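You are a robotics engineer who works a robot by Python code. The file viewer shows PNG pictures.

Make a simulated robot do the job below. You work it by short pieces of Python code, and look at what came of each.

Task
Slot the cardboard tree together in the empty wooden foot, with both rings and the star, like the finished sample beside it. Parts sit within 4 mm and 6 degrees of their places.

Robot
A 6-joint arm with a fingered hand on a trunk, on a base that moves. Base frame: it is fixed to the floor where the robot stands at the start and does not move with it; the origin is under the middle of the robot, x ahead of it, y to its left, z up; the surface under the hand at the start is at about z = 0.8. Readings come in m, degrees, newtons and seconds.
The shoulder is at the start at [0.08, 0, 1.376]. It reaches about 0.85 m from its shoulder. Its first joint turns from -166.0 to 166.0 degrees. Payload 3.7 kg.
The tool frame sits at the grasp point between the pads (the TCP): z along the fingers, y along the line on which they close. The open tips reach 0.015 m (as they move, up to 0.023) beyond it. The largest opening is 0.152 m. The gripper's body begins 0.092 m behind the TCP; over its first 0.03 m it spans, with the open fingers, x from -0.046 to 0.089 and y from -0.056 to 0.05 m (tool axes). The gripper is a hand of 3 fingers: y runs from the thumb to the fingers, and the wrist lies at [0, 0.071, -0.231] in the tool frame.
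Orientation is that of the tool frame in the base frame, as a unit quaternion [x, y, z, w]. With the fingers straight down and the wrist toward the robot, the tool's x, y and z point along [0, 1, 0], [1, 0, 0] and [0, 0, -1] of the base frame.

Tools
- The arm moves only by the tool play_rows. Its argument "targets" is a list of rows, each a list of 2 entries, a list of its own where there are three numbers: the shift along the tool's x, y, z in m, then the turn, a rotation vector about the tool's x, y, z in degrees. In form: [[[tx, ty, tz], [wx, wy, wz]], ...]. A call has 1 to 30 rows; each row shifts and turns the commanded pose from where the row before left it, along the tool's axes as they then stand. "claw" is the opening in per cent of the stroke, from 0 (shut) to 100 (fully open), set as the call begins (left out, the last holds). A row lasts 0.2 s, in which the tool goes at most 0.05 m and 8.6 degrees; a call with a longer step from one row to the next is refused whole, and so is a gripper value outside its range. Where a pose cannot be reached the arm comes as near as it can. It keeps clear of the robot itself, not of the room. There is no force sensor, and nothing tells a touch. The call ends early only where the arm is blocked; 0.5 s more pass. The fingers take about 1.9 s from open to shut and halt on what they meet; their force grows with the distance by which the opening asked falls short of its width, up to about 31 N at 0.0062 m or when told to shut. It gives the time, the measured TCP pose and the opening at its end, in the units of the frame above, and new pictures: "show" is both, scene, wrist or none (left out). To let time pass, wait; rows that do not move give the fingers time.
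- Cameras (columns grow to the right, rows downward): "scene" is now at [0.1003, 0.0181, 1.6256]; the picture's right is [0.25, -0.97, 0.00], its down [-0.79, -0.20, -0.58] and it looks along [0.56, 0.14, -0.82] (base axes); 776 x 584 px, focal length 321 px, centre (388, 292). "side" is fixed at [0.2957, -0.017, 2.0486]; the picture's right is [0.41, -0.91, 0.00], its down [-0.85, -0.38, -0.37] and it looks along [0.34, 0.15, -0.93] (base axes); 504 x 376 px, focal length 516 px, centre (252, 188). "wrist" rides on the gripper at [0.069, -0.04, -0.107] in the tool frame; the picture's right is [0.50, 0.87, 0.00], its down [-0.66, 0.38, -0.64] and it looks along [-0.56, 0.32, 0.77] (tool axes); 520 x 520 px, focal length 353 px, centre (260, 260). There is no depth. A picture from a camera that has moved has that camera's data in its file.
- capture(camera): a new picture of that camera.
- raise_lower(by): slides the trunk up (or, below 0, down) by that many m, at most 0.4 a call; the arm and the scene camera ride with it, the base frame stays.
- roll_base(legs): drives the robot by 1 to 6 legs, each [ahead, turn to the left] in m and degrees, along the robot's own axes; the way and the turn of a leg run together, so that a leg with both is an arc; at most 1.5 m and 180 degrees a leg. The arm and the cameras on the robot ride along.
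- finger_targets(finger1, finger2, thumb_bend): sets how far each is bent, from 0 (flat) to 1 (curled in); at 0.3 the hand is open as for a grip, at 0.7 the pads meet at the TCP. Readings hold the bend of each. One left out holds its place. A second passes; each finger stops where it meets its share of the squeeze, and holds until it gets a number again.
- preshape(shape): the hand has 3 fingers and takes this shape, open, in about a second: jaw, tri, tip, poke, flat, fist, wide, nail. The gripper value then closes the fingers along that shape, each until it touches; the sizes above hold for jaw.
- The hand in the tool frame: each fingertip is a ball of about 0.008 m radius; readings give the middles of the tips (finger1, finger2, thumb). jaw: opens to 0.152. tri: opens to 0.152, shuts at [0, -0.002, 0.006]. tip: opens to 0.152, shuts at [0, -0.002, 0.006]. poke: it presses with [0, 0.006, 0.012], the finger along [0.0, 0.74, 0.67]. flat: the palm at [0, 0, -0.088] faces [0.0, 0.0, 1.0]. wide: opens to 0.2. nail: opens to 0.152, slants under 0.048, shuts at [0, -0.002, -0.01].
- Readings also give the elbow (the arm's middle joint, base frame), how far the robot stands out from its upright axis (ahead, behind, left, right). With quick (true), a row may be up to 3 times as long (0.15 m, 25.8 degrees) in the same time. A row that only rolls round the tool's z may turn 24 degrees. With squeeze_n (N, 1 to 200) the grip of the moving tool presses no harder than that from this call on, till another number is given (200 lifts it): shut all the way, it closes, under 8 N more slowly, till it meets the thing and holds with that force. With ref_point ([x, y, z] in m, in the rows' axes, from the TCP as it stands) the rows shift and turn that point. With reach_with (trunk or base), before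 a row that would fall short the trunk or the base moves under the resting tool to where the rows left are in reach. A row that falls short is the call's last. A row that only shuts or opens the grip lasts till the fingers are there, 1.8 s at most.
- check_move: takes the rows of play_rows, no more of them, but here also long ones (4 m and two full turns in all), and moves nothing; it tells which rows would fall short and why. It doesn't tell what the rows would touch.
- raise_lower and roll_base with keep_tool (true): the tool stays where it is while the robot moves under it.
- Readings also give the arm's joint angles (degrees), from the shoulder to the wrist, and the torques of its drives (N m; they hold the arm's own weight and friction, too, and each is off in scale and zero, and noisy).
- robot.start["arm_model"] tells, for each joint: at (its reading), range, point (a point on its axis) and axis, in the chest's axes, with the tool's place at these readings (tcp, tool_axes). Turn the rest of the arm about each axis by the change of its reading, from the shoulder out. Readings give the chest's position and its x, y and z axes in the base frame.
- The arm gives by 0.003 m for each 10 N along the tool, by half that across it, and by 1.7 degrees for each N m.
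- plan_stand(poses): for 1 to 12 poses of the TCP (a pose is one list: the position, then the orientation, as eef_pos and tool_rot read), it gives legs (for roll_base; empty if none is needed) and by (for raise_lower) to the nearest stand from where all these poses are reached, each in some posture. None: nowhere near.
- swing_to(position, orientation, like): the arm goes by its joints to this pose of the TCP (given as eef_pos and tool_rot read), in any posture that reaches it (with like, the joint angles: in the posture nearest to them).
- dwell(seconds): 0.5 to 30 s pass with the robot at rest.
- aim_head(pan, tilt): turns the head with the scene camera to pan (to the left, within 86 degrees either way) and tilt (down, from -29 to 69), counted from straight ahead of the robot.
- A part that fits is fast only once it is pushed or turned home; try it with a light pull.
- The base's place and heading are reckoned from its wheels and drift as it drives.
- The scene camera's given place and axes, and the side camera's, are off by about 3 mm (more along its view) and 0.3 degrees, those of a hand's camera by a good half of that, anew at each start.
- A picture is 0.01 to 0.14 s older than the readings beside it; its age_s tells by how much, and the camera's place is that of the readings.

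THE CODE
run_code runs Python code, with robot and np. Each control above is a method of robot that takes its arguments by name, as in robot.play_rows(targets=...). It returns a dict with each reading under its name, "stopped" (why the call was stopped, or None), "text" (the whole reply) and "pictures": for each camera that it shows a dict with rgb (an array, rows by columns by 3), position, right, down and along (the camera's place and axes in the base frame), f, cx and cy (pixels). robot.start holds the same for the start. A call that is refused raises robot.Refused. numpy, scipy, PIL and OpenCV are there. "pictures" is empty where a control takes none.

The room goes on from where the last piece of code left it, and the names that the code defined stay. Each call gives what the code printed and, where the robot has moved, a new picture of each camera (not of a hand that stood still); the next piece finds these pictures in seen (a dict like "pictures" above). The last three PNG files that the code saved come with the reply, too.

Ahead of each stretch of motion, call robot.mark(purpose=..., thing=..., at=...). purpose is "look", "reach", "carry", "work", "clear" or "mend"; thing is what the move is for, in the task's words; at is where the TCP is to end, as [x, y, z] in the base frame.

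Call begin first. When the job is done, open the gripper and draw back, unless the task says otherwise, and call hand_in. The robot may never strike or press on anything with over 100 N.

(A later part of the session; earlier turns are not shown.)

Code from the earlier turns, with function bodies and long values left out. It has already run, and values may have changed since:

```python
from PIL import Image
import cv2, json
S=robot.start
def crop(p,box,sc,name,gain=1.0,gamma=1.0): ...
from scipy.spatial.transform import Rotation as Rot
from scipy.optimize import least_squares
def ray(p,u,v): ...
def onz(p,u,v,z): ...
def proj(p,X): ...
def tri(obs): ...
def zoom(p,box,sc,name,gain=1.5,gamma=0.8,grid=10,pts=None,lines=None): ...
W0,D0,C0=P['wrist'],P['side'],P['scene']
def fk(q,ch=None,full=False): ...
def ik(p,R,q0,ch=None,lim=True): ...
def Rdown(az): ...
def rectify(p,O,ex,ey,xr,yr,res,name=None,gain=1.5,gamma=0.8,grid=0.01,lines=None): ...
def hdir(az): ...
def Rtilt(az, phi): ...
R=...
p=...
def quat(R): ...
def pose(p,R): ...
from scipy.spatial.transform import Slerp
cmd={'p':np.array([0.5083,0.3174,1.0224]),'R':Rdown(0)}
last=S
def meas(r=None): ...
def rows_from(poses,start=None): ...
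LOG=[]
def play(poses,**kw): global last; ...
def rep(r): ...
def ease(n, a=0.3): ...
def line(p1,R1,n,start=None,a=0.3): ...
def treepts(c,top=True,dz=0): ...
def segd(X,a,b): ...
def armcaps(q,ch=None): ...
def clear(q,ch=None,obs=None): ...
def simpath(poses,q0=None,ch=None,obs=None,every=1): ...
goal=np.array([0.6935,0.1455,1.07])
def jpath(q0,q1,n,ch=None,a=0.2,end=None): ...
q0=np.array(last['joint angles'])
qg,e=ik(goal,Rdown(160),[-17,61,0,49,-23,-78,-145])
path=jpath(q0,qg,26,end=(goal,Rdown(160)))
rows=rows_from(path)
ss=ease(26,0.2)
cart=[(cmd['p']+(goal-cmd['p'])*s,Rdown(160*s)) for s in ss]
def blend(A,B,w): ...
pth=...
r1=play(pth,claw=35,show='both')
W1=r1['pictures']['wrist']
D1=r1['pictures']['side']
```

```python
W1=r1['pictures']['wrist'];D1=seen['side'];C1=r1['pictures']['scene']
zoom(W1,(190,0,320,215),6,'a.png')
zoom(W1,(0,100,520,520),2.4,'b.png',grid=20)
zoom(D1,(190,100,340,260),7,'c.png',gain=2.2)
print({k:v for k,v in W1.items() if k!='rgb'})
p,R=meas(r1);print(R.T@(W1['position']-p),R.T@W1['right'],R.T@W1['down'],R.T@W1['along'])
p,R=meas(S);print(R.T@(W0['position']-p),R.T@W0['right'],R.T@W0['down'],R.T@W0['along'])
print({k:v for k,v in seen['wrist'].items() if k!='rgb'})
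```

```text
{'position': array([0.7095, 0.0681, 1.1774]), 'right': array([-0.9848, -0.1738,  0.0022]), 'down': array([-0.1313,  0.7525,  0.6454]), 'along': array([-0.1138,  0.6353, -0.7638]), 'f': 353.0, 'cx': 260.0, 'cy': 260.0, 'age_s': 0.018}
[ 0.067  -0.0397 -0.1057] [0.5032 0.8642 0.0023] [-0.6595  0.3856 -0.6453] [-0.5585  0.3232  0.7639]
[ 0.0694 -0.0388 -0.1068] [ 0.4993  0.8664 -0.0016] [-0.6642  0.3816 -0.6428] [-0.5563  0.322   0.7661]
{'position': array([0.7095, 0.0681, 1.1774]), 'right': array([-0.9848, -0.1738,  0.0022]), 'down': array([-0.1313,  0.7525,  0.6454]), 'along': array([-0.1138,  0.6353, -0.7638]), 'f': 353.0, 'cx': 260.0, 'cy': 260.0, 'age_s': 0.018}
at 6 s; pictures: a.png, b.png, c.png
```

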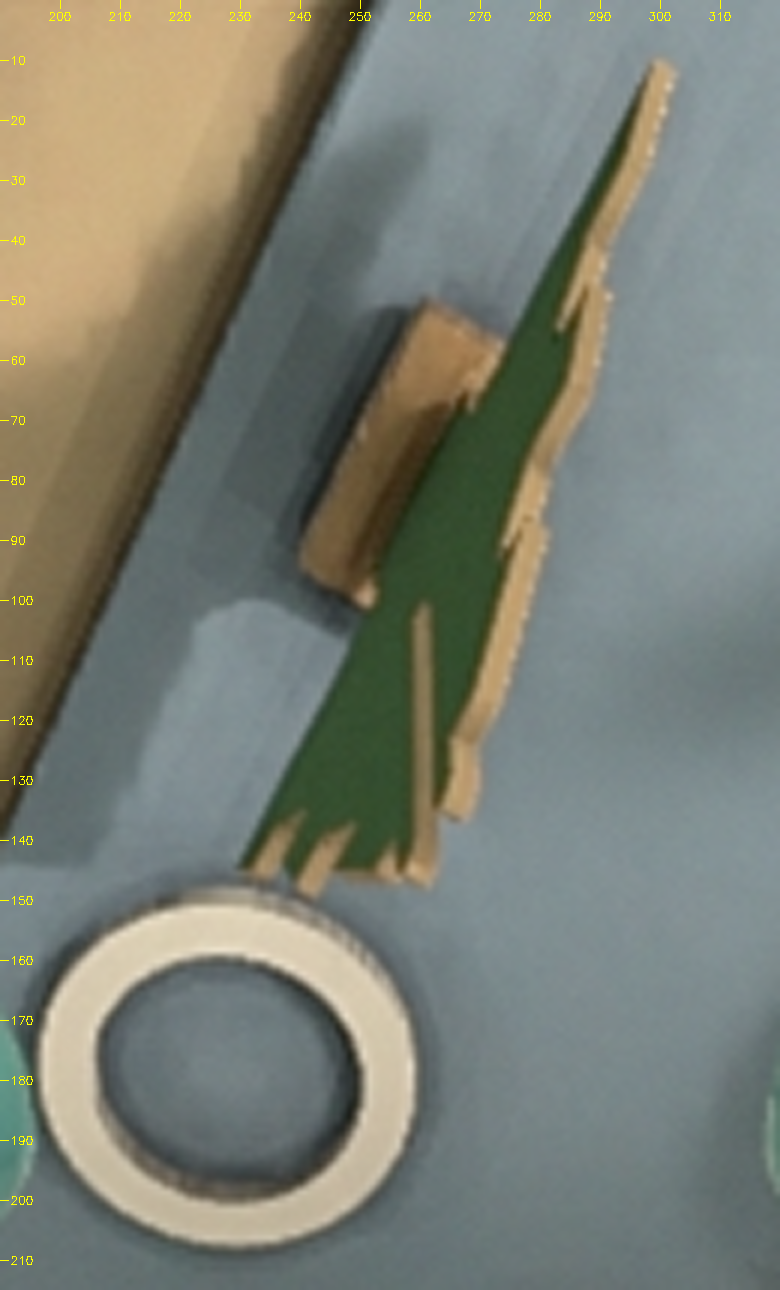

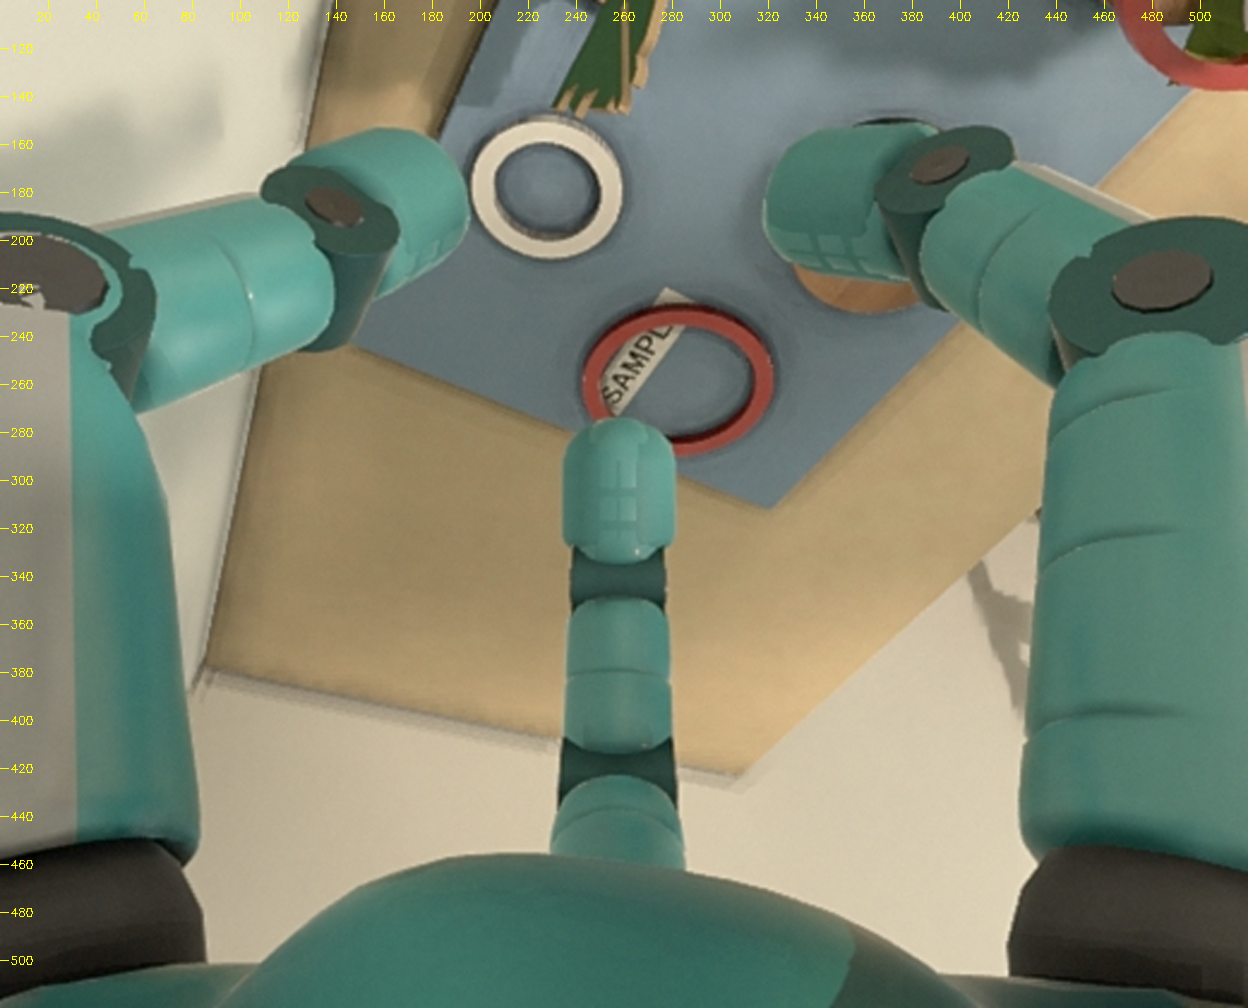

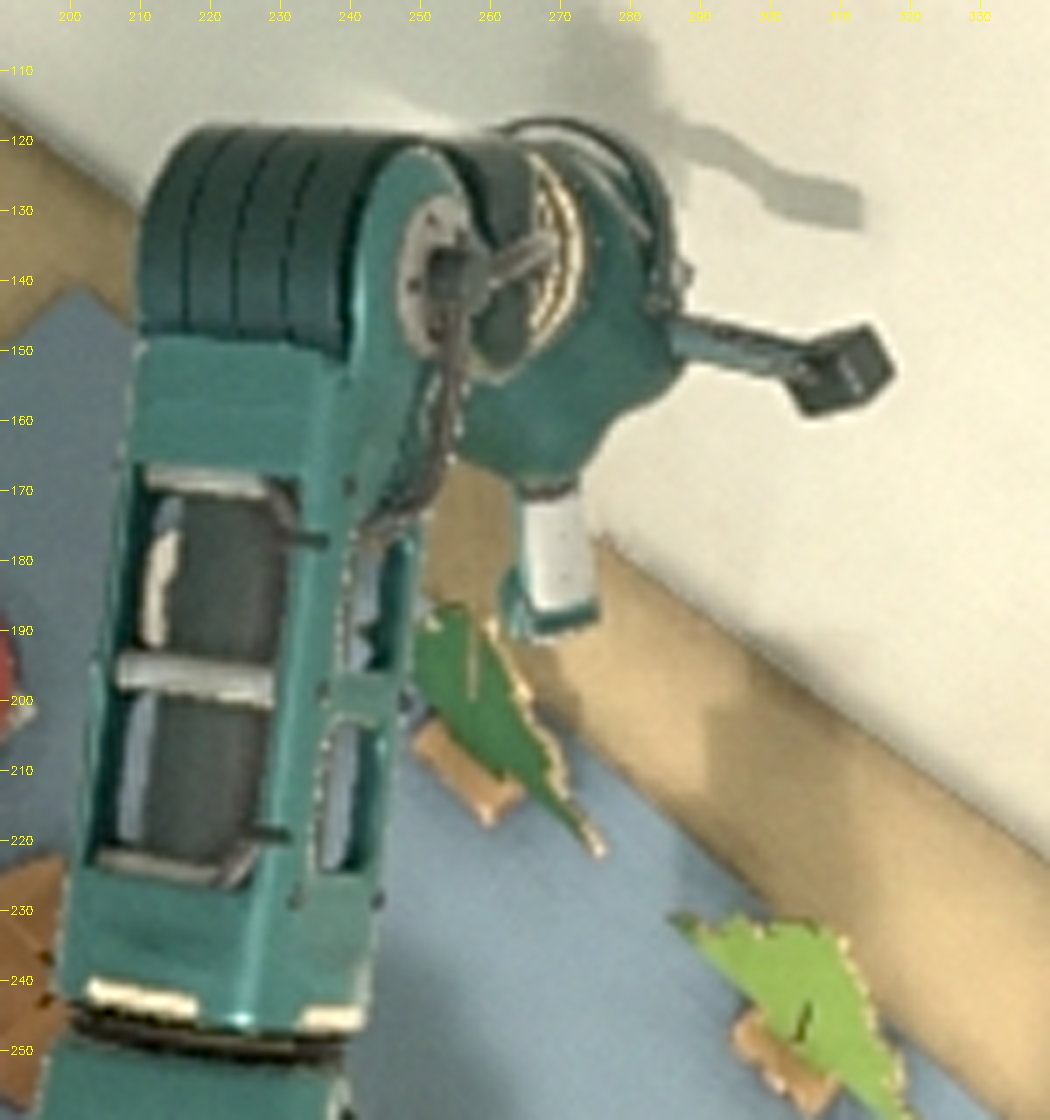

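```python
print(tri([(W0,335,408.8),(W1,266.2,136.3)]),tri([(W0,342,405.8),(W1,260,147)]))
print(tri([(W0,280,328.7),(W1,302.8,12)]),tri([(W0,365.3,284.5),(W1,230,145)]))
from scipy.ndimage import map_coordinates, gaussian_filter
def campose(p,d=None):
    # d: 6-vector correction in camera axes (m, rad)
    R=np.c_[p['right'],p['down'],p['along']];U,_,Vt=np.linalg.svd(R);R=U@Vt;o=np.array(p['position'],float)
    if d is not None: o=o+R@d[:3];R=R@Rot.from_rotvec(d[3:]).as_matrix()
    q=dict(p);q.update(position=o,right=R[:,0],down=R[:,1],along=R[:,2]);return q
def lin(p):
    if 'lin' not in p: p['lin']=(p['rgb'].astype(np.float32)/255)
    return p['lin']
def samp(p,uv):
    im=lin(p)
    m=(uv-0.5).astype(np.float32)
    return cv2.remap(im,m[...,0],m[...,1],cv2.INTER_CUBIC,borderMode=cv2.BORDER_REPLICATE)
def findedge(p,uv,nrm,rad=2.0,wts=None,sign=0):
    # uv (n,2), nrm (n,2): returns offset along the normal and strength
    s=np.arange(-rad-1,rad+1.001,0.125)
    c=samp(p,uv[:,None,:]+s[None,:,None]*nrm[:,None,:])
    tng=np.c_[-nrm[:,1],nrm[:,0]]
    for k in(-0.7,0.7): c=c+samp(p,(uv+k*tng)[:,None,:]+s[None,:,None]*nrm[:,None,:])
    c/=3
    g=c[:,8:]-c[:,:-8];ss=s[4:-4]
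    if wts is None: g=np.linalg.norm(g,axis=2)
    else:
        g=g@np.array(wts,float); g=np.abs(g) if sign==0 else g*sign
    g=gaussian_filter(g,(0,1.5),mode='nearest')
    i=np.argmax(g*np.exp(-0.5*(ss/(1.5*rad))**2),axis=1);ok=(i>1)&(i<len(ss)-2);i=np.clip(i,1,len(ss)-2);n=np.arange(len(i))
    a,b,c_=g[n,i-1],g[n,i],g[n,i+1]
    den=a-2*b+c_;den=np.where(np.abs(den)<1e-9,-1e-9,den)
    off=ss[i]+np.clip(0.5*(a-c_)/den,-2,2)*0.125
    return off,np.where(ok,b,0)
# half outline, mm, heights from wing bottom
SH=dict(tab=14.3,tabL=32.,w0=61.,h1=21.5,w1=52.5,w1i=43.5,h2=43.,w2i=33.,w2=41.,h3=66.5,w3=34.5,w3i=25.,h4=86.,w4i=16.5,w4=23.,h5=112.,w5=11.,peg=6.,h6=126.5,slot=2.0,hs=47.,t=3.0)
def half(s):
    return np.array([(s['tab'],-s['tabL']),(s['tab'],0),(s['w0'],0),(s['w1'],s['h1']),(s['w1i'],s['h1']),(s['w2i'],s['h2']),(s['w2'],s['h2']),(s['w3'],s['h3']),(s['w3i'],s['h3']),(s['w4i'],s['h4']),(s['w4'],s['h4']),(s['w5'],s['h5']),(s['peg'],s['h5']),(s['peg'],s['h6']-2.5),(s['peg']-2,s['h6'])])
def outline(s,kind):
    h=half(s)
    if kind=='dark': R_=np.r_[[(0,-s['tabL'])],h,[(s['slot'],s['h6']),(s['slot'],s['hs']),(0,s['hs'])]]
    else: R_=np.r_[[(0,s['hs']+1),(s['slot'],s['hs']+1),(s['slot'],-s['tabL'])],h,[(0,s['h6'])]]
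    L=R_[::-1]*[-1,1]
    return np.r_[R_[1:-1],L[1:-1]]/1000  # counter-clockwise
def cardR(az,tx=0,ty=0):
    # card axes: x along the width (azimuth az), z up, y normal
    return Rot.from_euler('ZXY',[az,tx,ty],degrees=True).as_matrix()
def cardlines(s,kind,O,R):
    o=outline(s,kind);o=np.r_[o,o[:1]]
    return [np.array(O)+np.c_[o[:,0],np.full(len(o),sg*s['t']/2000),o[:,1]]@R.T for sg in(-1,1)]
Od=np.array([0.6945,0.1453,0.837]);Rd=cardR(70)
zoom(W1,(215,0,320,160),8,'a.png',lines=cardlines(SH,'dark',Od,Rd))
zoom(W0,(270,270,380,420),8,'b.png',lines=cardlines(SH,'dark',Od,Rd))
```

```text
(array([0.6905, 0.1461, 0.9659]), [array([1.2, 0.1]), array([ 1.6, -0.9])]) (array([0.693 , 0.1534, 0.9656]), [array([1.2, 0.1]), array([ 1.5, -0.9])])
(array([0.67  , 0.0913, 0.8412]), [array([ 0.5, -0.1]), array([ 0.8, -0.5])]) (array([0.7126, 0.2064, 0.8418]), [array([1.5, 0.1]), array([ 1.4, -0.9])])
at 6 s; pictures: a.png, b.png
```

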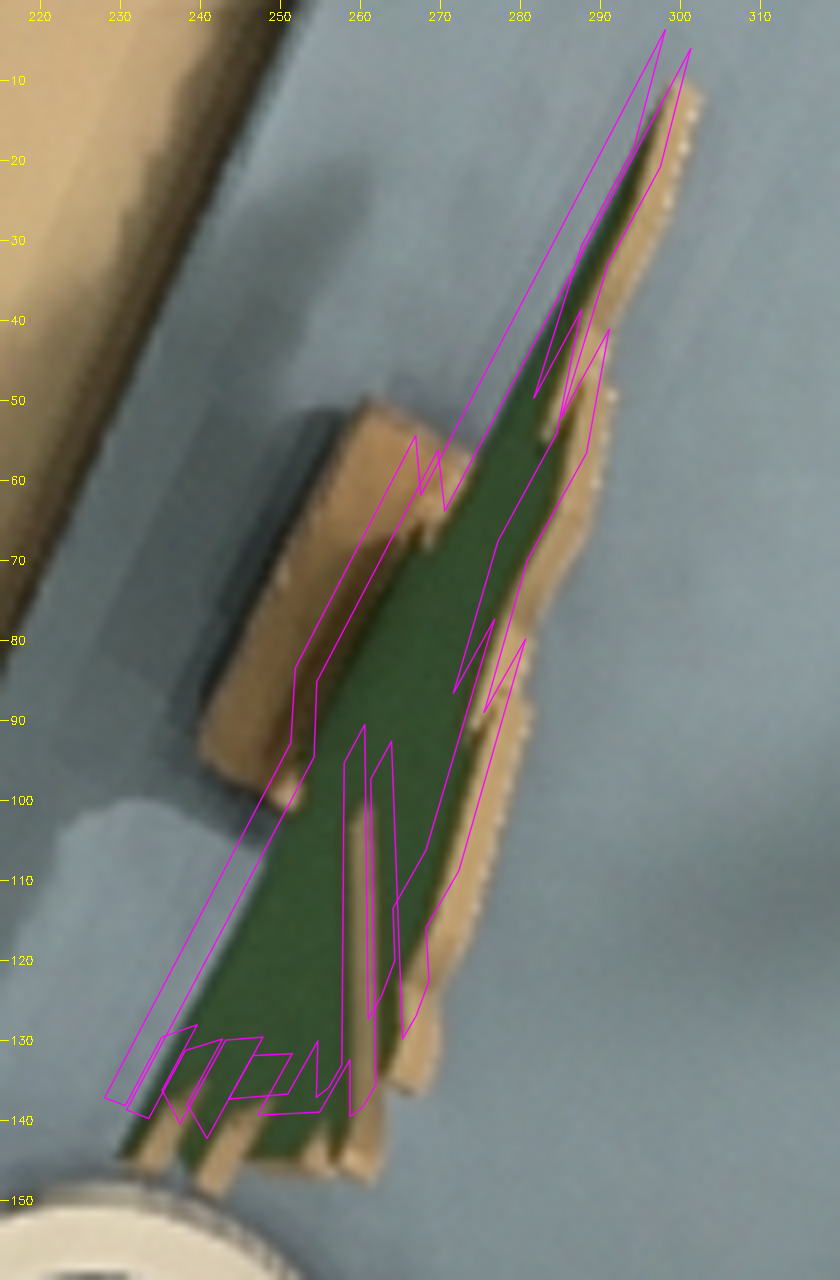

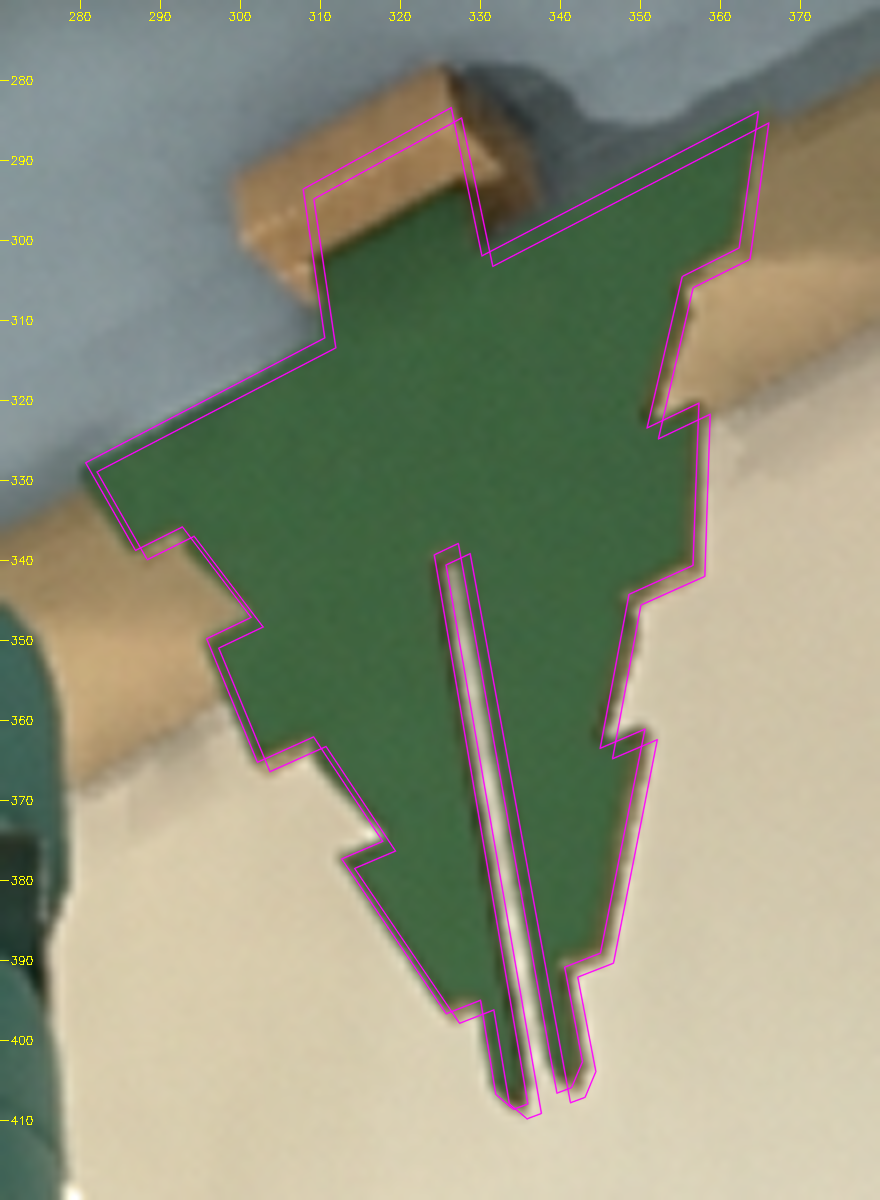

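```python
ch=np.array(last['chest position'])+[0,0,-0.065]
simpath([(np.array([0.6915,0.149,z]),Rdown(160)) for z in (1.0,0.95,0.919)],ch=ch)
def trunk(by,keep=False):
    global last
    r=robot.raise_lower(by=by,**({'keep_tool':True} if keep else {}))
    if not keep: cmd['p']=cmd['p']+[0,0,by]
    last=r;LOG.append(r);rep(r);return r
r2=trunk(-0.065)
def cap(c='wrist'):
    r=robot.capture(camera=c);return r['pictures'][c]
W2=cap()
print({k:v for k,v in W2.items() if k!='rgb'})
zoom(W2,(200,0,330,220),6,'a.png')
```

```text
0 [0.692 0.149 1.   ] [ -18.   61.   49.  -24.  -77. -144.] err 0.0 clear obs 0.104 wall 0.044
1 [0.692 0.149 0.95 ] [ -18.   58.   43.  -25.  -70. -140.] err 0.0 clear obs 0.080 wall 0.044
2 [0.692 0.149 0.919] [ -18.   58.   37.  -26.  -64. -137.] err 0.0 clear obs 0.070 wall 0.044
stopped None t 6.9 pos [0.6944 0.1452 1.0068] err mm [ 0.9 -0.3  1.8] rot err [ 0.12  0.23 -0.2 ] w 0.0536
 q [-17.1, 61.6, 0.0, 48.7, -23.3, -77.8, -144.4] chest [-0.0003, -0.0002, 1.3103] tips [[0.0295, 0.0174, 0.0068], [-0.0297, 0.0173, 0.0054], [0.0002, -0.0352, 0.0058]] bend [0.56, 0.56, 0.56] tq [0.67, 14.51, -0.96, 4.63, -0.54, 0.88, -0.03]
{'position': array([0.7099, 0.0683, 1.113 ]), 'right': array([-0.9852, -0.1712,  0.0032]), 'down': array([-0.1287,  0.7526,  0.6458]), 'along': array([-0.1129,  0.6359, -0.7635]), 'f': 353.0, 'cx': 260.0, 'cy': 260.0, 'age_s': 0.023}
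at 7 s; pictures: scene, wrist, side, a.png
```

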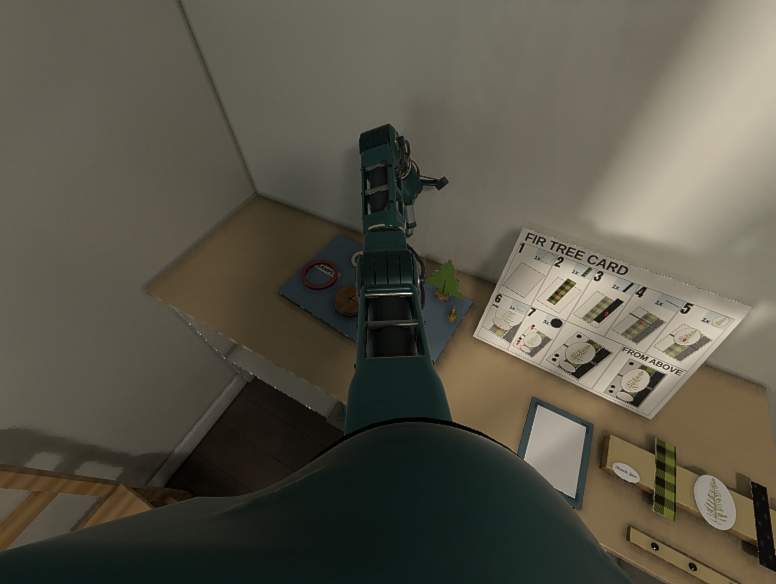

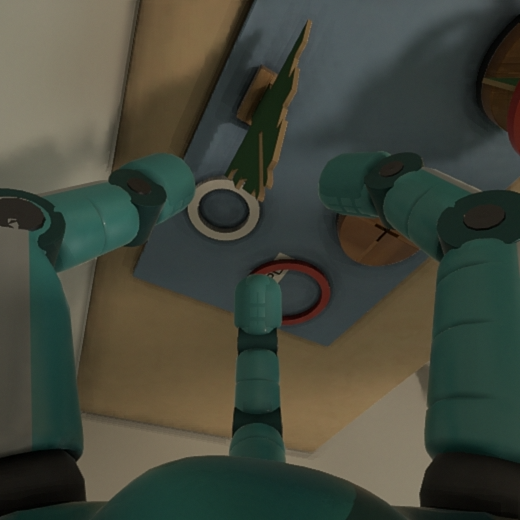

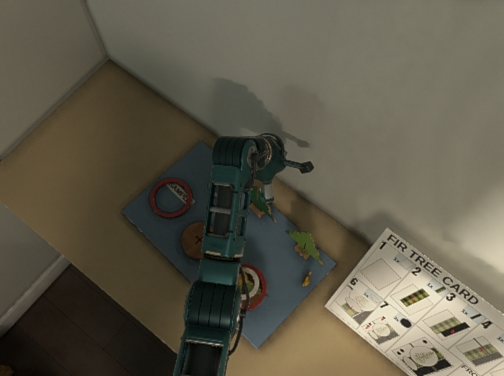

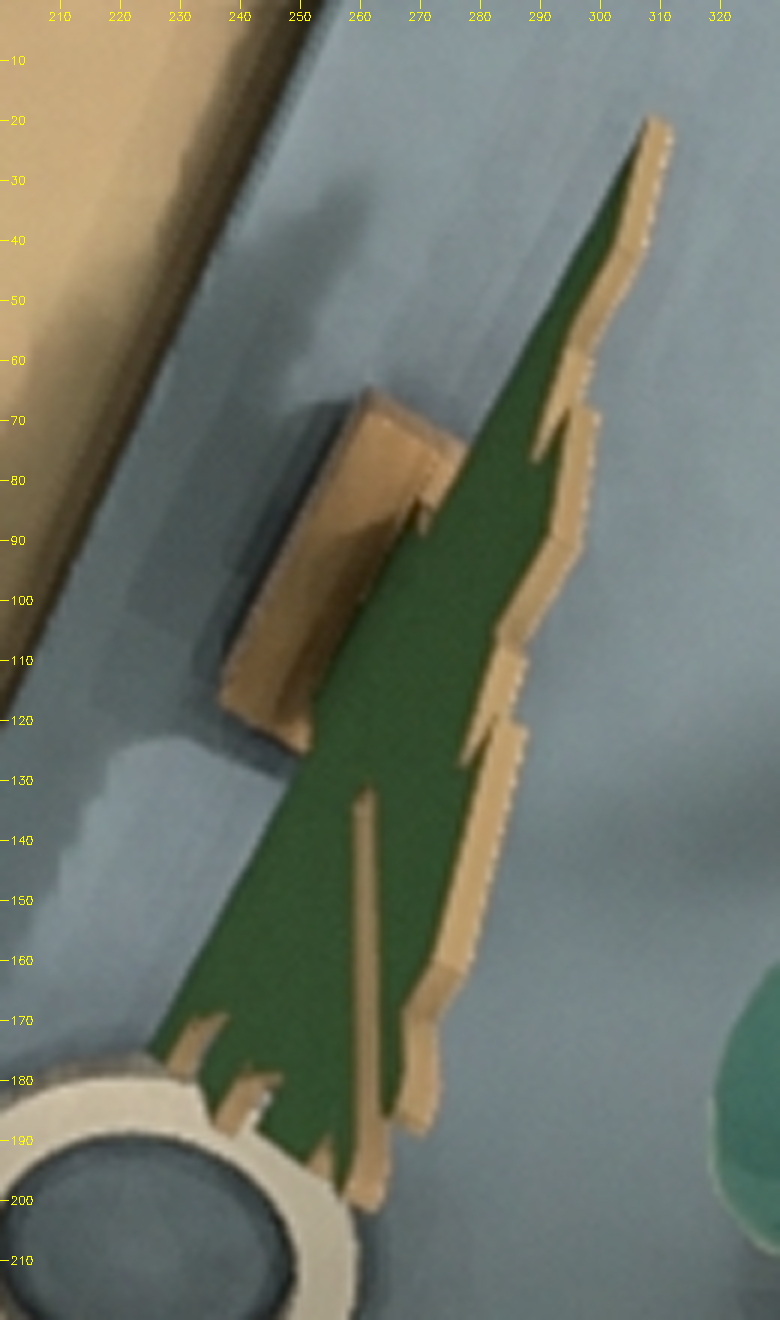

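```python
from matplotlib.path import Path as MPath
```

```text
Traceback (most recent call last):
  File "code17", line 2, in <module>
    from matplotlib.path import Path as MPath
ModuleNotFoundError: No module named 'matplotlib'
at 7 s; pictures: none, as the robot has not moved
```

```python
def inpoly(pts,poly):
    x,y=pts[:,0][:,None],pts[:,1][:,None];a=poly[None];b=np.roll(poly,-1,0)[None]
    c=((a[...,1]>y)!=(b[...,1]>y))&(x<(b[...,0]-a[...,0])*(y-a[...,1])/(b[...,1]-a[...,1]+1e-15)+a[...,0])
    return c.sum(1)%2==1
def shape_of(V): return {k:V.get('s_'+k,v) for k,v in SH.items()}
class Card:
    def __init__(s,name,kind,zmin=-0.012,frame=None): s.n=name;s.kind=kind;s.zmin=zmin;s.frame=frame
    def pose(s,V):
        n=s.n;O=np.array([V[n+'x'],V[n+'y'],V[n+'z']])/1000;R=cardR(V[n+'az'],V[n+'tx'],V[n+'ty']);return O,R
    def pts(s,V,key):
        o=outline(shape_of(V),s.kind);O,R=s.pose(V);i,f,sg=key
        q=o[i]*(1-f[:,None])+o[(i+1)%len(o)]*f[:,None]
        return O+np.c_[q[:,0],sg*shape_of(V)['t']/2000,q[:,1]]@R.T
    def hides(s,V,X,c,m=0.0003):
        o=outline(shape_of(V),s.kind);O,R=s.pose(V);t=shape_of(V)['t']/2000
        Xl=(X-O)@R;cl=(c-O)@R;h=np.zeros(len(X),bool)
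        for y in np.linspace(-t,t,5):
            a=(y-Xl[:,1])/(cl[1]-Xl[:,1]);Q=Xl+a[:,None]*(cl-Xl)
            h|=(a*np.linalg.norm(cl-Xl,axis=1)>0.0012)&(a<1)&inpoly(Q[:,[0,2]],o)&(Q[:,2]>s.zmin-0.004)
        return h
    def keys(s,V,cam):
        o=outline(shape_of(V),s.kind);O,R=s.pose(V);cl=(cam['position']-O)@R;fs=np.sign(cl[1]);I=[];F=[];G=[]
        t=shape_of(V)['t']/2000
        for i in range(len(o)):
            a,b=o[i],o[(i+1)%len(o)];d=b-a;n=np.array([d[1],-d[0]])/np.linalg.norm(d)
            vis=(cl[[0,2]]-(a+b)/2)@n>0
            for sg in ([fs,-fs] if vis else [fs]):
                e=proj(cam,O+np.array([[a[0],sg*t,a[1]],[b[0],sg*t,b[1]],[a[0],-sg*t,a[1]]])@R.T);L=np.linalg.norm(e[1]-e[0])
                if L<3.5: continue
                tg=(e[1]-e[0])/L;wd=abs(tg[0]*(e[2]-e[0])[1]-tg[1]*(e[2]-e[0])[0])
                if vis and wd<2.2: continue
                for x in np.arange(1.6,L-1.5,1.5):
                    f=x/L
                    if (a+d*f)[1]<s.zmin: continue
                    I.append(i);F.append(f);G.append(sg)
        k=(np.array(I),np.array(F),np.array(G));ok=~s.hides(V,s.pts(V,k),cam['position'])
        return tuple(a[ok] for a in k)
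    def tang(s,V,key): return s.pts(V,(key[0],key[1]+0.01,key[2]))
class Ring:
    # top face at z; outer radius ro, inner ri (0: disc), height h
    def __init__(s,name,dim,bottom=True,inner=True): s.n=name;s.d=dim;s.bottom=bottom;s.inner=inner
    def pose(s,V):
        n=s.n;return np.array([V[n+'x'],V[n+'y'],V[n+'z']])/1000,cardR(0,V.get(n+'tx',0),V.get(n+'ty',0))
    def pts(s,V,key):
        O,R=s.pose(V);a,inn,bot=key;r=np.where(inn,V.get(s.d+'ri',0),V[s.d+'ro'])/1000
        return O+np.c_[r*np.cos(a),r*np.sin(a),-bot*V[s.d+'h']/1000]@R.T
    def hides(s,V,X,c):
        O,R=s.pose(V);Xl=(X-O)@R;cl=(c-O)@R;h=np.zeros(len(X),bool)
        for z in np.linspace(-V[s.d+'h']/1000,0,4):
            a=(z-Xl[:,2])/(cl[2]-Xl[:,2]);Q=Xl+a[:,None]*(cl-Xl);r=np.linalg.norm(Q[:,:2],axis=1)*1000
            h|=(a*np.linalg.norm(cl-Xl,axis=1)>0.001)&(a<1)&(r<V[s.d+'ro'])&(r>V.get(s.d+'ri',-1))
        return h
    def keys(s,V,cam):
        O,R=s.pose(V);cl=(cam['position']-O)@R;A=[];I=[];B=[]
        for inn in ([0,1] if s.inner else [0]):
            r=V[s.d+('ri' if inn else 'ro')]/1000
            a=np.linspace(0,2*np.pi,max(20,int(2*np.pi*r*cam['f']/np.linalg.norm(cl)/2)),endpoint=False)
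            n=np.c_[np.cos(a),np.sin(a)];fac=((cl[:2]-r*n)*n).sum(1)*(-1 if inn else 1)
            wd=fac/np.linalg.norm(cl)**2*V[s.d+'h']/1000*cam['f']
            for bot in ([0,1] if s.bottom else [0]):
                ok=(wd>2.5) if bot else((wd<0)|(wd>2.5))
                A+=list(a[ok]);I+=[inn]*ok.sum();B+=[bot]*ok.sum()
        return np.array(A),np.array(I),np.array(B)
    def tang(s,V,key): return s.pts(V,(key[0]+0.01,key[1],key[2]))
class Cross:
    def __init__(s,name): s.n=name
    def poly(s,V):
        L,w=V['cL']/1000,V['cw']/1000;q=np.array([(w,-w),(L,-w),(L,w)]);r=np.array([[0,-1],[1,0]])
        return np.concatenate([q@np.linalg.matrix_power(r,k).T for k in range(4)])
    def pose(s,V): n=s.n;return np.array([V[n+'x'],V[n+'y'],V[n+'z']])/1000,cardR(V[n+'az'])
    def pts(s,V,key):
        o=s.poly(V);O,R=s.pose(V);i,f=key;q=o[i]*(1-f[:,None])+o[(i+1)%12]*f[:,None]
        return O+np.c_[q,np.zeros(len(q))]@R.T
    def hides(s,V,X,c): return np.zeros(len(X),bool)
    def keys(s,V,cam):
        I=[];F=[]
        for i in range(12):
            for f in ([0.4,0.5,0.6] if i%3==1 else np.linspace(0.17,0.85,9)): I.append(i);F.append(f)
        return np.array(I),np.array(F)
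    def tang(s,V,key): return s.pts(V,(key[0],key[1]+0.01))
def handmask(p):
    if 'hm' not in p:
        im=cv2.GaussianBlur(p['rgb'],(0,0),1).astype(np.float32);r,g,b=im[...,0],im[...,1],im[...,2]
        m=((g>1.3*r)&(b>1.15*r)&(g>b*0.98)&(b>0.8*g)).astype(np.uint8)
        m=cv2.morphologyEx(m,cv2.MORPH_OPEN,np.ones((5,5),np.uint8));m=cv2.morphologyEx(m,cv2.MORPH_CLOSE,np.ones((25,25),np.uint8))
        p['hm']=cv2.dilate(m,np.ones((9,9),np.uint8))
    return p['hm']
def camof(V,nm,p):
    g=lambda pre:np.array([V.get(pre+str(i),0) for i in range(6)])*np.r_[[1e-3]*3,[np.pi/180]*3]
    return campose(p,g(p.get('mount','m'))+g(nm+'_'))
def fit(V,prior,views,rads=(3,2,1.5,1.2),sig=0.5,verbose=True,extra=None):
    # views: {name:(pic,[objects])}; prior: {param:(mean,sd)}
    names=list(prior);mu=np.array([prior[k][0] for k in names],float);sd=np.array([prior[k][1] for k in names],float)
    for k in names: V.setdefault(k,prior[k][0])
    for rad in rads:
        obs=[]
        for nm,(p,objs) in views.items():
            cam=camof(V,nm,p)
            for ob in objs:
                key=ob.keys(V,cam)
                if len(key[0])==0: continue
                X=ob.pts(V,key);uv=proj(cam,X);tg=proj(cam,ob.tang(V,key))-uv;tg/=np.linalg.norm(tg,axis=1)[:,None];nr=np.c_[tg[:,1],-tg[:,0]]
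                H,W=p['rgb'].shape[:2];ok=(uv[:,0]>4)&(uv[:,0]<W-4)&(uv[:,1]>4)&(uv[:,1]<H-4)
                for o2 in objs:
                    if o2 is not ob:
                        for dd in ((0,0,0),(0.0012,0,0),(-0.0012,0,0),(0,0.0012,0),(0,-0.0012,0)):
                            if isinstance(ob,Cross) and o2.n==ob.n: continue
                            ok&=~o2.hides(V,X+dd,cam['position'])
                ui=np.clip(uv.astype(int),0,[W-1,H-1]);ok&=handmask(p)[ui[:,1],ui[:,0]]==0
                if 'mask' in p: ok&=~p['mask'](uv,ob)
                if ok.sum()==0: continue
                off,st=findedge(p,uv,nr,rad);ok&=st>0.025
                if ok.sum()==0: continue
                obs.append((nm,p,ob,tuple(a[ok] for a in key),(uv+off[:,None]*nr)[ok],nr[ok]))
        def resid(x,split=False):
            VV=dict(V);VV.update(zip(names,x));cams={nm:camof(VV,nm,views[nm][0]) for nm in views}
            rr=[((proj(cams[nm],ob.pts(VV,key))-tu)*nr).sum(1) for nm,p,ob,key,tu,nr in obs]
            if split: return rr
            r=np.concatenate(rr);c=max(0.3,rad/4)
            r=np.sign(r)*c*np.sqrt(np.log1p((r/c)**2))/sig
            return np.r_[r,(x-mu)/sd,extra(VV) if extra else []]
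        sol=least_squares(resid,np.array([V[k] for k in names],float),x_scale=np.minimum(sd,1),max_nfev=12,diff_step=None)
        V.update(zip(names,sol.x))
    rr=resid(sol.x,True);cov=np.sqrt(np.diag(np.linalg.inv(sol.jac.T@sol.jac)))
    if verbose:
        print(' | '.join('%s/%s n%d %.2f'%(o[0],o[2].n,len(r),np.median(np.abs(r))*1.48) for o,r in zip(obs,rr)))
        print(', '.join('%s %.2f(%.2f)'%(k,V[k],c) for k,c in zip(names,cov) if not(k[-2:-1]=='_' and k[-1].isdigit())))
    fit.obs=obs
    return V
def show(V,nm,p,box,sc,name,**kw):
    cam=camof(V,nm,p);zoom(cam,box,sc,name,**kw);c=np.array(Image.open(name))
    for n_,p_,ob,key,tu,nr in fit.obs:
        if n_!=nm: continue
        for u in (proj(cam,ob.pts(V,key))-box[:2])*sc: cv2.circle(c,tuple(np.round(u*16).astype(int).tolist()),20,(255,0,255),-1,cv2.LINE_AA,4)
    Image.fromarray(c).save(name)
def vprior(nm,a=0.5,b=0.08): return {nm+'_%d'%i:(0,a if i<3 else b) for i in range(6)}
def pp(n,vals,sds): return {n+k:(v,s) for k,v,s in zip(['x','y','z','az','tx','ty'],vals,sds) if s}
print(onz(W1,228,181,0.812),onz(W0,391.5,238.5,0.812),tri([(W1,228,181),(W0,391.5,238.5)]),tri([(W2,383.5,232.5),(W0,259.4,195.6)]),tri([(W1,283,259),(W0,408,104)]))
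zoom(W2,(180,165,430,335),5,'a.png')
```

```text
[0.7115 0.2622 0.812 ] [0.7141 0.2564 0.812 ] (array([0.7108, 0.2589, 0.8172]), [array([ 0.6, -0.4]), array([0.7, 0. ])]) (array([0.5548, 0.2434, 0.8356]), [array([ 2.9, -0.9]), array([ 2.9, -0.4])]) (array([0.6251, 0.369 , 0.8089]), [array([-1.1,  0.7]), array([-2.2,  0.1])])
at 7 s; pictures: a.png
```

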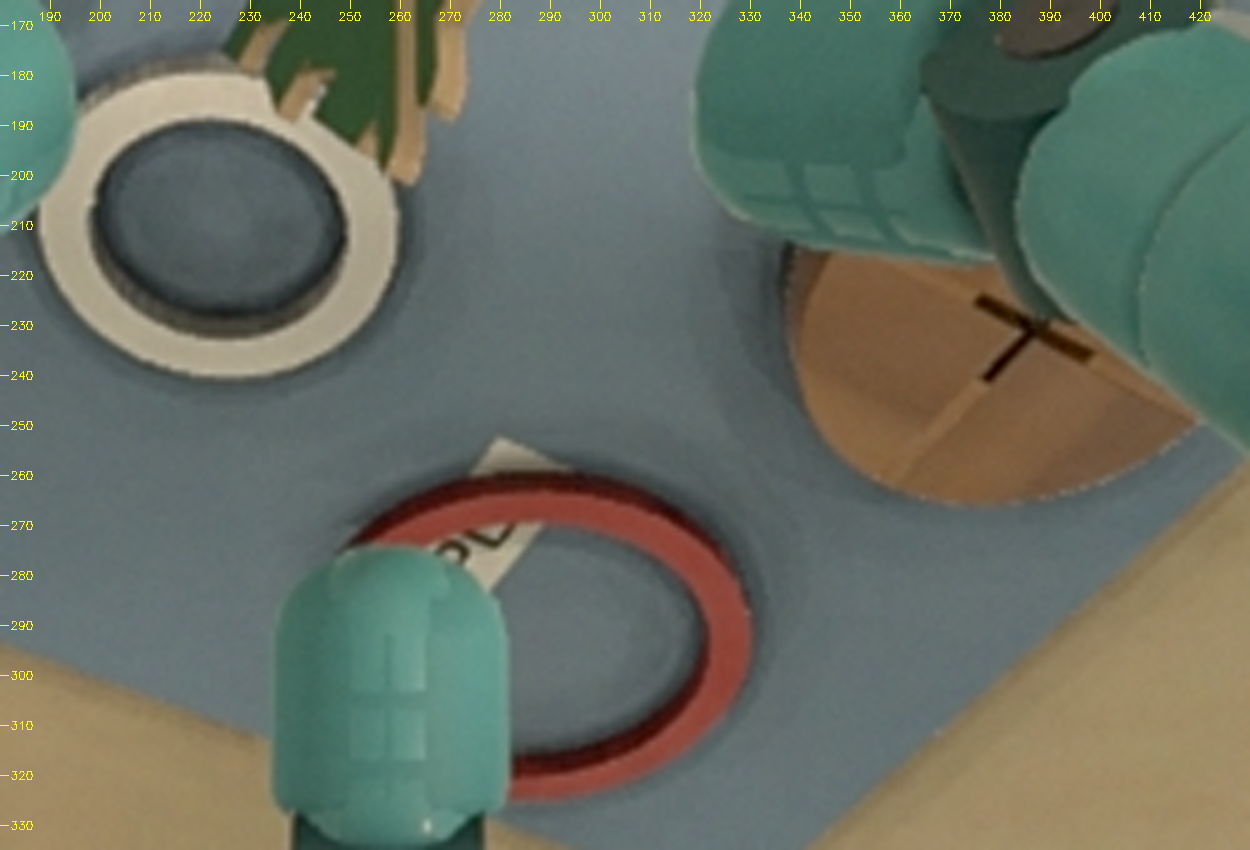

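```python
PT={'pN':[('W0',335,408.8),('W1',266.2,136.3),('W2',269,188.3)],'pF':[('W0',342,405.8),('W1',260,147),('W2',260.7,201)],
'wN':[('W0',280,328.7),('W1',302.8,12),('W2',312.2,21.6)],'foot':[('W0',259.4,195.6),('W2',387,230.5)],
'c1':[('W0',269,205.7),('W2',375.5,224.8)],'c2':[('W0',249.3,184.8),('W2',398.5,236.2)],'c3':[('W0',271,186.6),('W2',377,240.8)],
'lab':[('W0',371.5,175),('W1',277.5,220.5),('W2',280,252.3)],'mat':[('W1',150,243),('W2',134.5,273.5)]}
del PT['mat']
PICS={'W0':W0,'W1':W1,'W2':W2}
def ba():
    nm=['m%d'%i for i in range(6)]+[v+'_%d'%i for v in PICS for i in range(6)]
    sd=np.r_[[1.7]*3,[0.17]*3,([0.5]*3+[0.08]*3)*len(PICS)]
    def f(x):
        VV=dict(zip(nm,x));cams={k:camof(VV,k,p) for k,p in PICS.items()};r=[]
        for k,o in PT.items():
            X,_=tri([(cams[a],u,v) for a,u,v in o]);f.X[k]=X
            r+=[proj(cams[a],X)-[u,v] for a,u,v in o]
        return np.r_[np.concatenate(r)/0.5,x/sd]
    f.X={};s=least_squares(f,np.zeros(len(nm)));print(np.round(s.x.reshape(-1,6),2),np.round(s.fun[:-len(nm)]*0.5,1));print(f.X);return dict(zip(nm,s.x)),f.X
V,XX=ba()
```

```text
[[ 1.05 -0.15 -0.12 -0.05 -0.   -0.05]
 [ 0.05  0.15 -0.17 -0.02 -0.    0.01]
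 [-0.06 -0.01  0.02  0.03 -0.01 -0.02]
 [ 0.1  -0.15  0.14 -0.02  0.01 -0.  ]] [ 0.   0.   0.1  0.  -0.  -0.1  0.1  0.   0.   0.1  0.1 -0.2 -0.2  0.  -0.2 -0.  -0.2  0.2 -0.   0.  -0.   0.   0.1 -0.   0.1 -0.  -0.3  0.  -0.3
  0.1  0.  -0.   0.  -0.   0.3 -0.  -0.  -0.3  0.2  0.2]
{'pN': array([0.6905, 0.1464, 0.9665]), 'pF': array([0.693 , 0.1537, 0.9663]), 'wN': array([0.6702, 0.0915, 0.8423]), 'foot': array([0.5537, 0.2418, 0.8358]), 'c1': array([0.5672, 0.2371, 0.8361]), 'c2': array([0.5399, 0.2466, 0.8355]), 'c3': array([0.5583, 0.2553, 0.8357]), 'lab': array([0.6441, 0.3046, 0.812 ])}
at 7 s; pictures: none, as the robot has not moved
```

```python
dk=Card('d','dark');lt=Card('l','light');rr_=Ring('r','R');wr=Ring('w','Wh');ft=Ring('f','F',bottom=False,inner=False);cr=Cross('f')
prior={**{'m%d'%i:(0,1.7 if i<3 else 0.17) for i in range(6)},**vprior('W0'),**vprior('W1'),**vprior('W2')}
prior.update(pp('d',[691.8,150,841.5,70,0,0],[5,5,5,3,2,2]))
prior.update(pp('r',[622.5,369.5,815,0,0,0],[9,9,9,0,0,0]));prior.update(pp('w',[711,259.5,817,0,0,0],[9,9,9,0,0,0]))
prior.update(pp('f',[553.7,241.8,835.8,70.3,0,0],[9,9,9,3,0,0]))
prior.update(Rro=(54,5),Rri=(44,5),Rh=(7,3),Whro=(34,5),Whri=(24,5),Whh=(7,3),Fro=(45,3),cL=(14.5,1),cw=(1.7,0.5))
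V.update(Fh=12)
for k,v in SH.items():
    if k!='tabL': prior['s_'+k]=(v*0.99,1.0 if k!='t' else 0.5)
views={'W0':(W0,[dk,rr_,wr,ft,cr]),'W1':(W1,[dk,rr_,wr]),'W2':(W2,[dk,rr_,wr,ft,cr])}
import time;t0=time.time()
V=fit(V,prior,views,rads=(4,3,2,1.5,1.2));print(time.time()-t0)
print([[round(V[n+'_%d'%i],2) for i in range(6)] for n in views])
show(V,'W2',W2,(180,0,430,335),4,'a.png');show(V,'W0',W0,(200,30,490,420),3.4,'b.png')
```

```text
W0/d n161 0.12 | W0/r n164 1.07 | W0/w n163 0.10 | W0/f n123 0.14 | W0/f n84 0.10 | W1/d n340 0.15 | W1/r n161 0.25 | W1/w n105 0.23 | W2/d n475 0.14 | W2/r n176 0.17 | W2/w n165 0.16 | W2/f n56 0.23 | W2/f n63 0.14
m0 1.22(0.68), m1 0.66(1.14), m2 0.48(1.36), m3 0.13(0.07), m4 -0.00(0.11), m5 -0.04(0.13), dx 691.89(0.55), dy 149.61(0.60), dz 841.74(1.80), daz 70.65(0.17), dtx -0.06(0.07), dty 0.04(0.09), rx 623.01(0.55), ry 370.69(0.63), rz 810.87(1.88), wx 710.61(0.54), wy 257.52(0.49), wz 819.36(1.86), fx 554.05(0.46), fy 241.66(0.44), fz 835.20(1.81), faz 70.18(0.38), Rro 53.83(0.22), Rri 43.92(0.18), Rh 7.63(0.16), Whro 34.66(0.14), Whri 25.19(0.11), Whh 7.46(0.16), Fro 44.84(0.18), cL 14.43(0.13), cw 1.56(0.05), s_tab 13.87(0.27), s_w0 61.91(0.42), s_h1 21.64(0.38), s_w1 52.02(0.41), s_w1i 44.18(0.43), s_h2 42.26(0.31), s_w2i 31.99(0.42), s_w2 40.86(0.28), s_h3 65.94(0.37), s_w3 33.94(0.27), s_w3i 26.13(0.38), s_h4 84.44(0.39), s_w4i 15.94(0.41), s_w4 22.77(0.23), s_h5 110.43(0.48), s_w5 10.66(0.22), s_peg 5.88(0.11), s_h6 124.34(0.54), s_slot 1.88(0.06), s_hs 46.66(0.89), s_t 3.23(0.04)
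5.945205450057983
[[np.float64(0.05), np.float64(0.29), np.float64(-0.28), np.float64(-0.02), np.float64(0.03), np.float64(-0.01)], [np.float64(-0.25), np.float64(-0.03), np.float64(-0.53), np.float64(-0.02), np.float64(-0.0), np.float64(0.06)], [np.float64(0.3), np.float64(-0.2), np.float64(0.85), np.float64(0.07), np.float64(-0.03), np.float64(-0.06)]]
at 7 s; pictures: a.png, b.png
```

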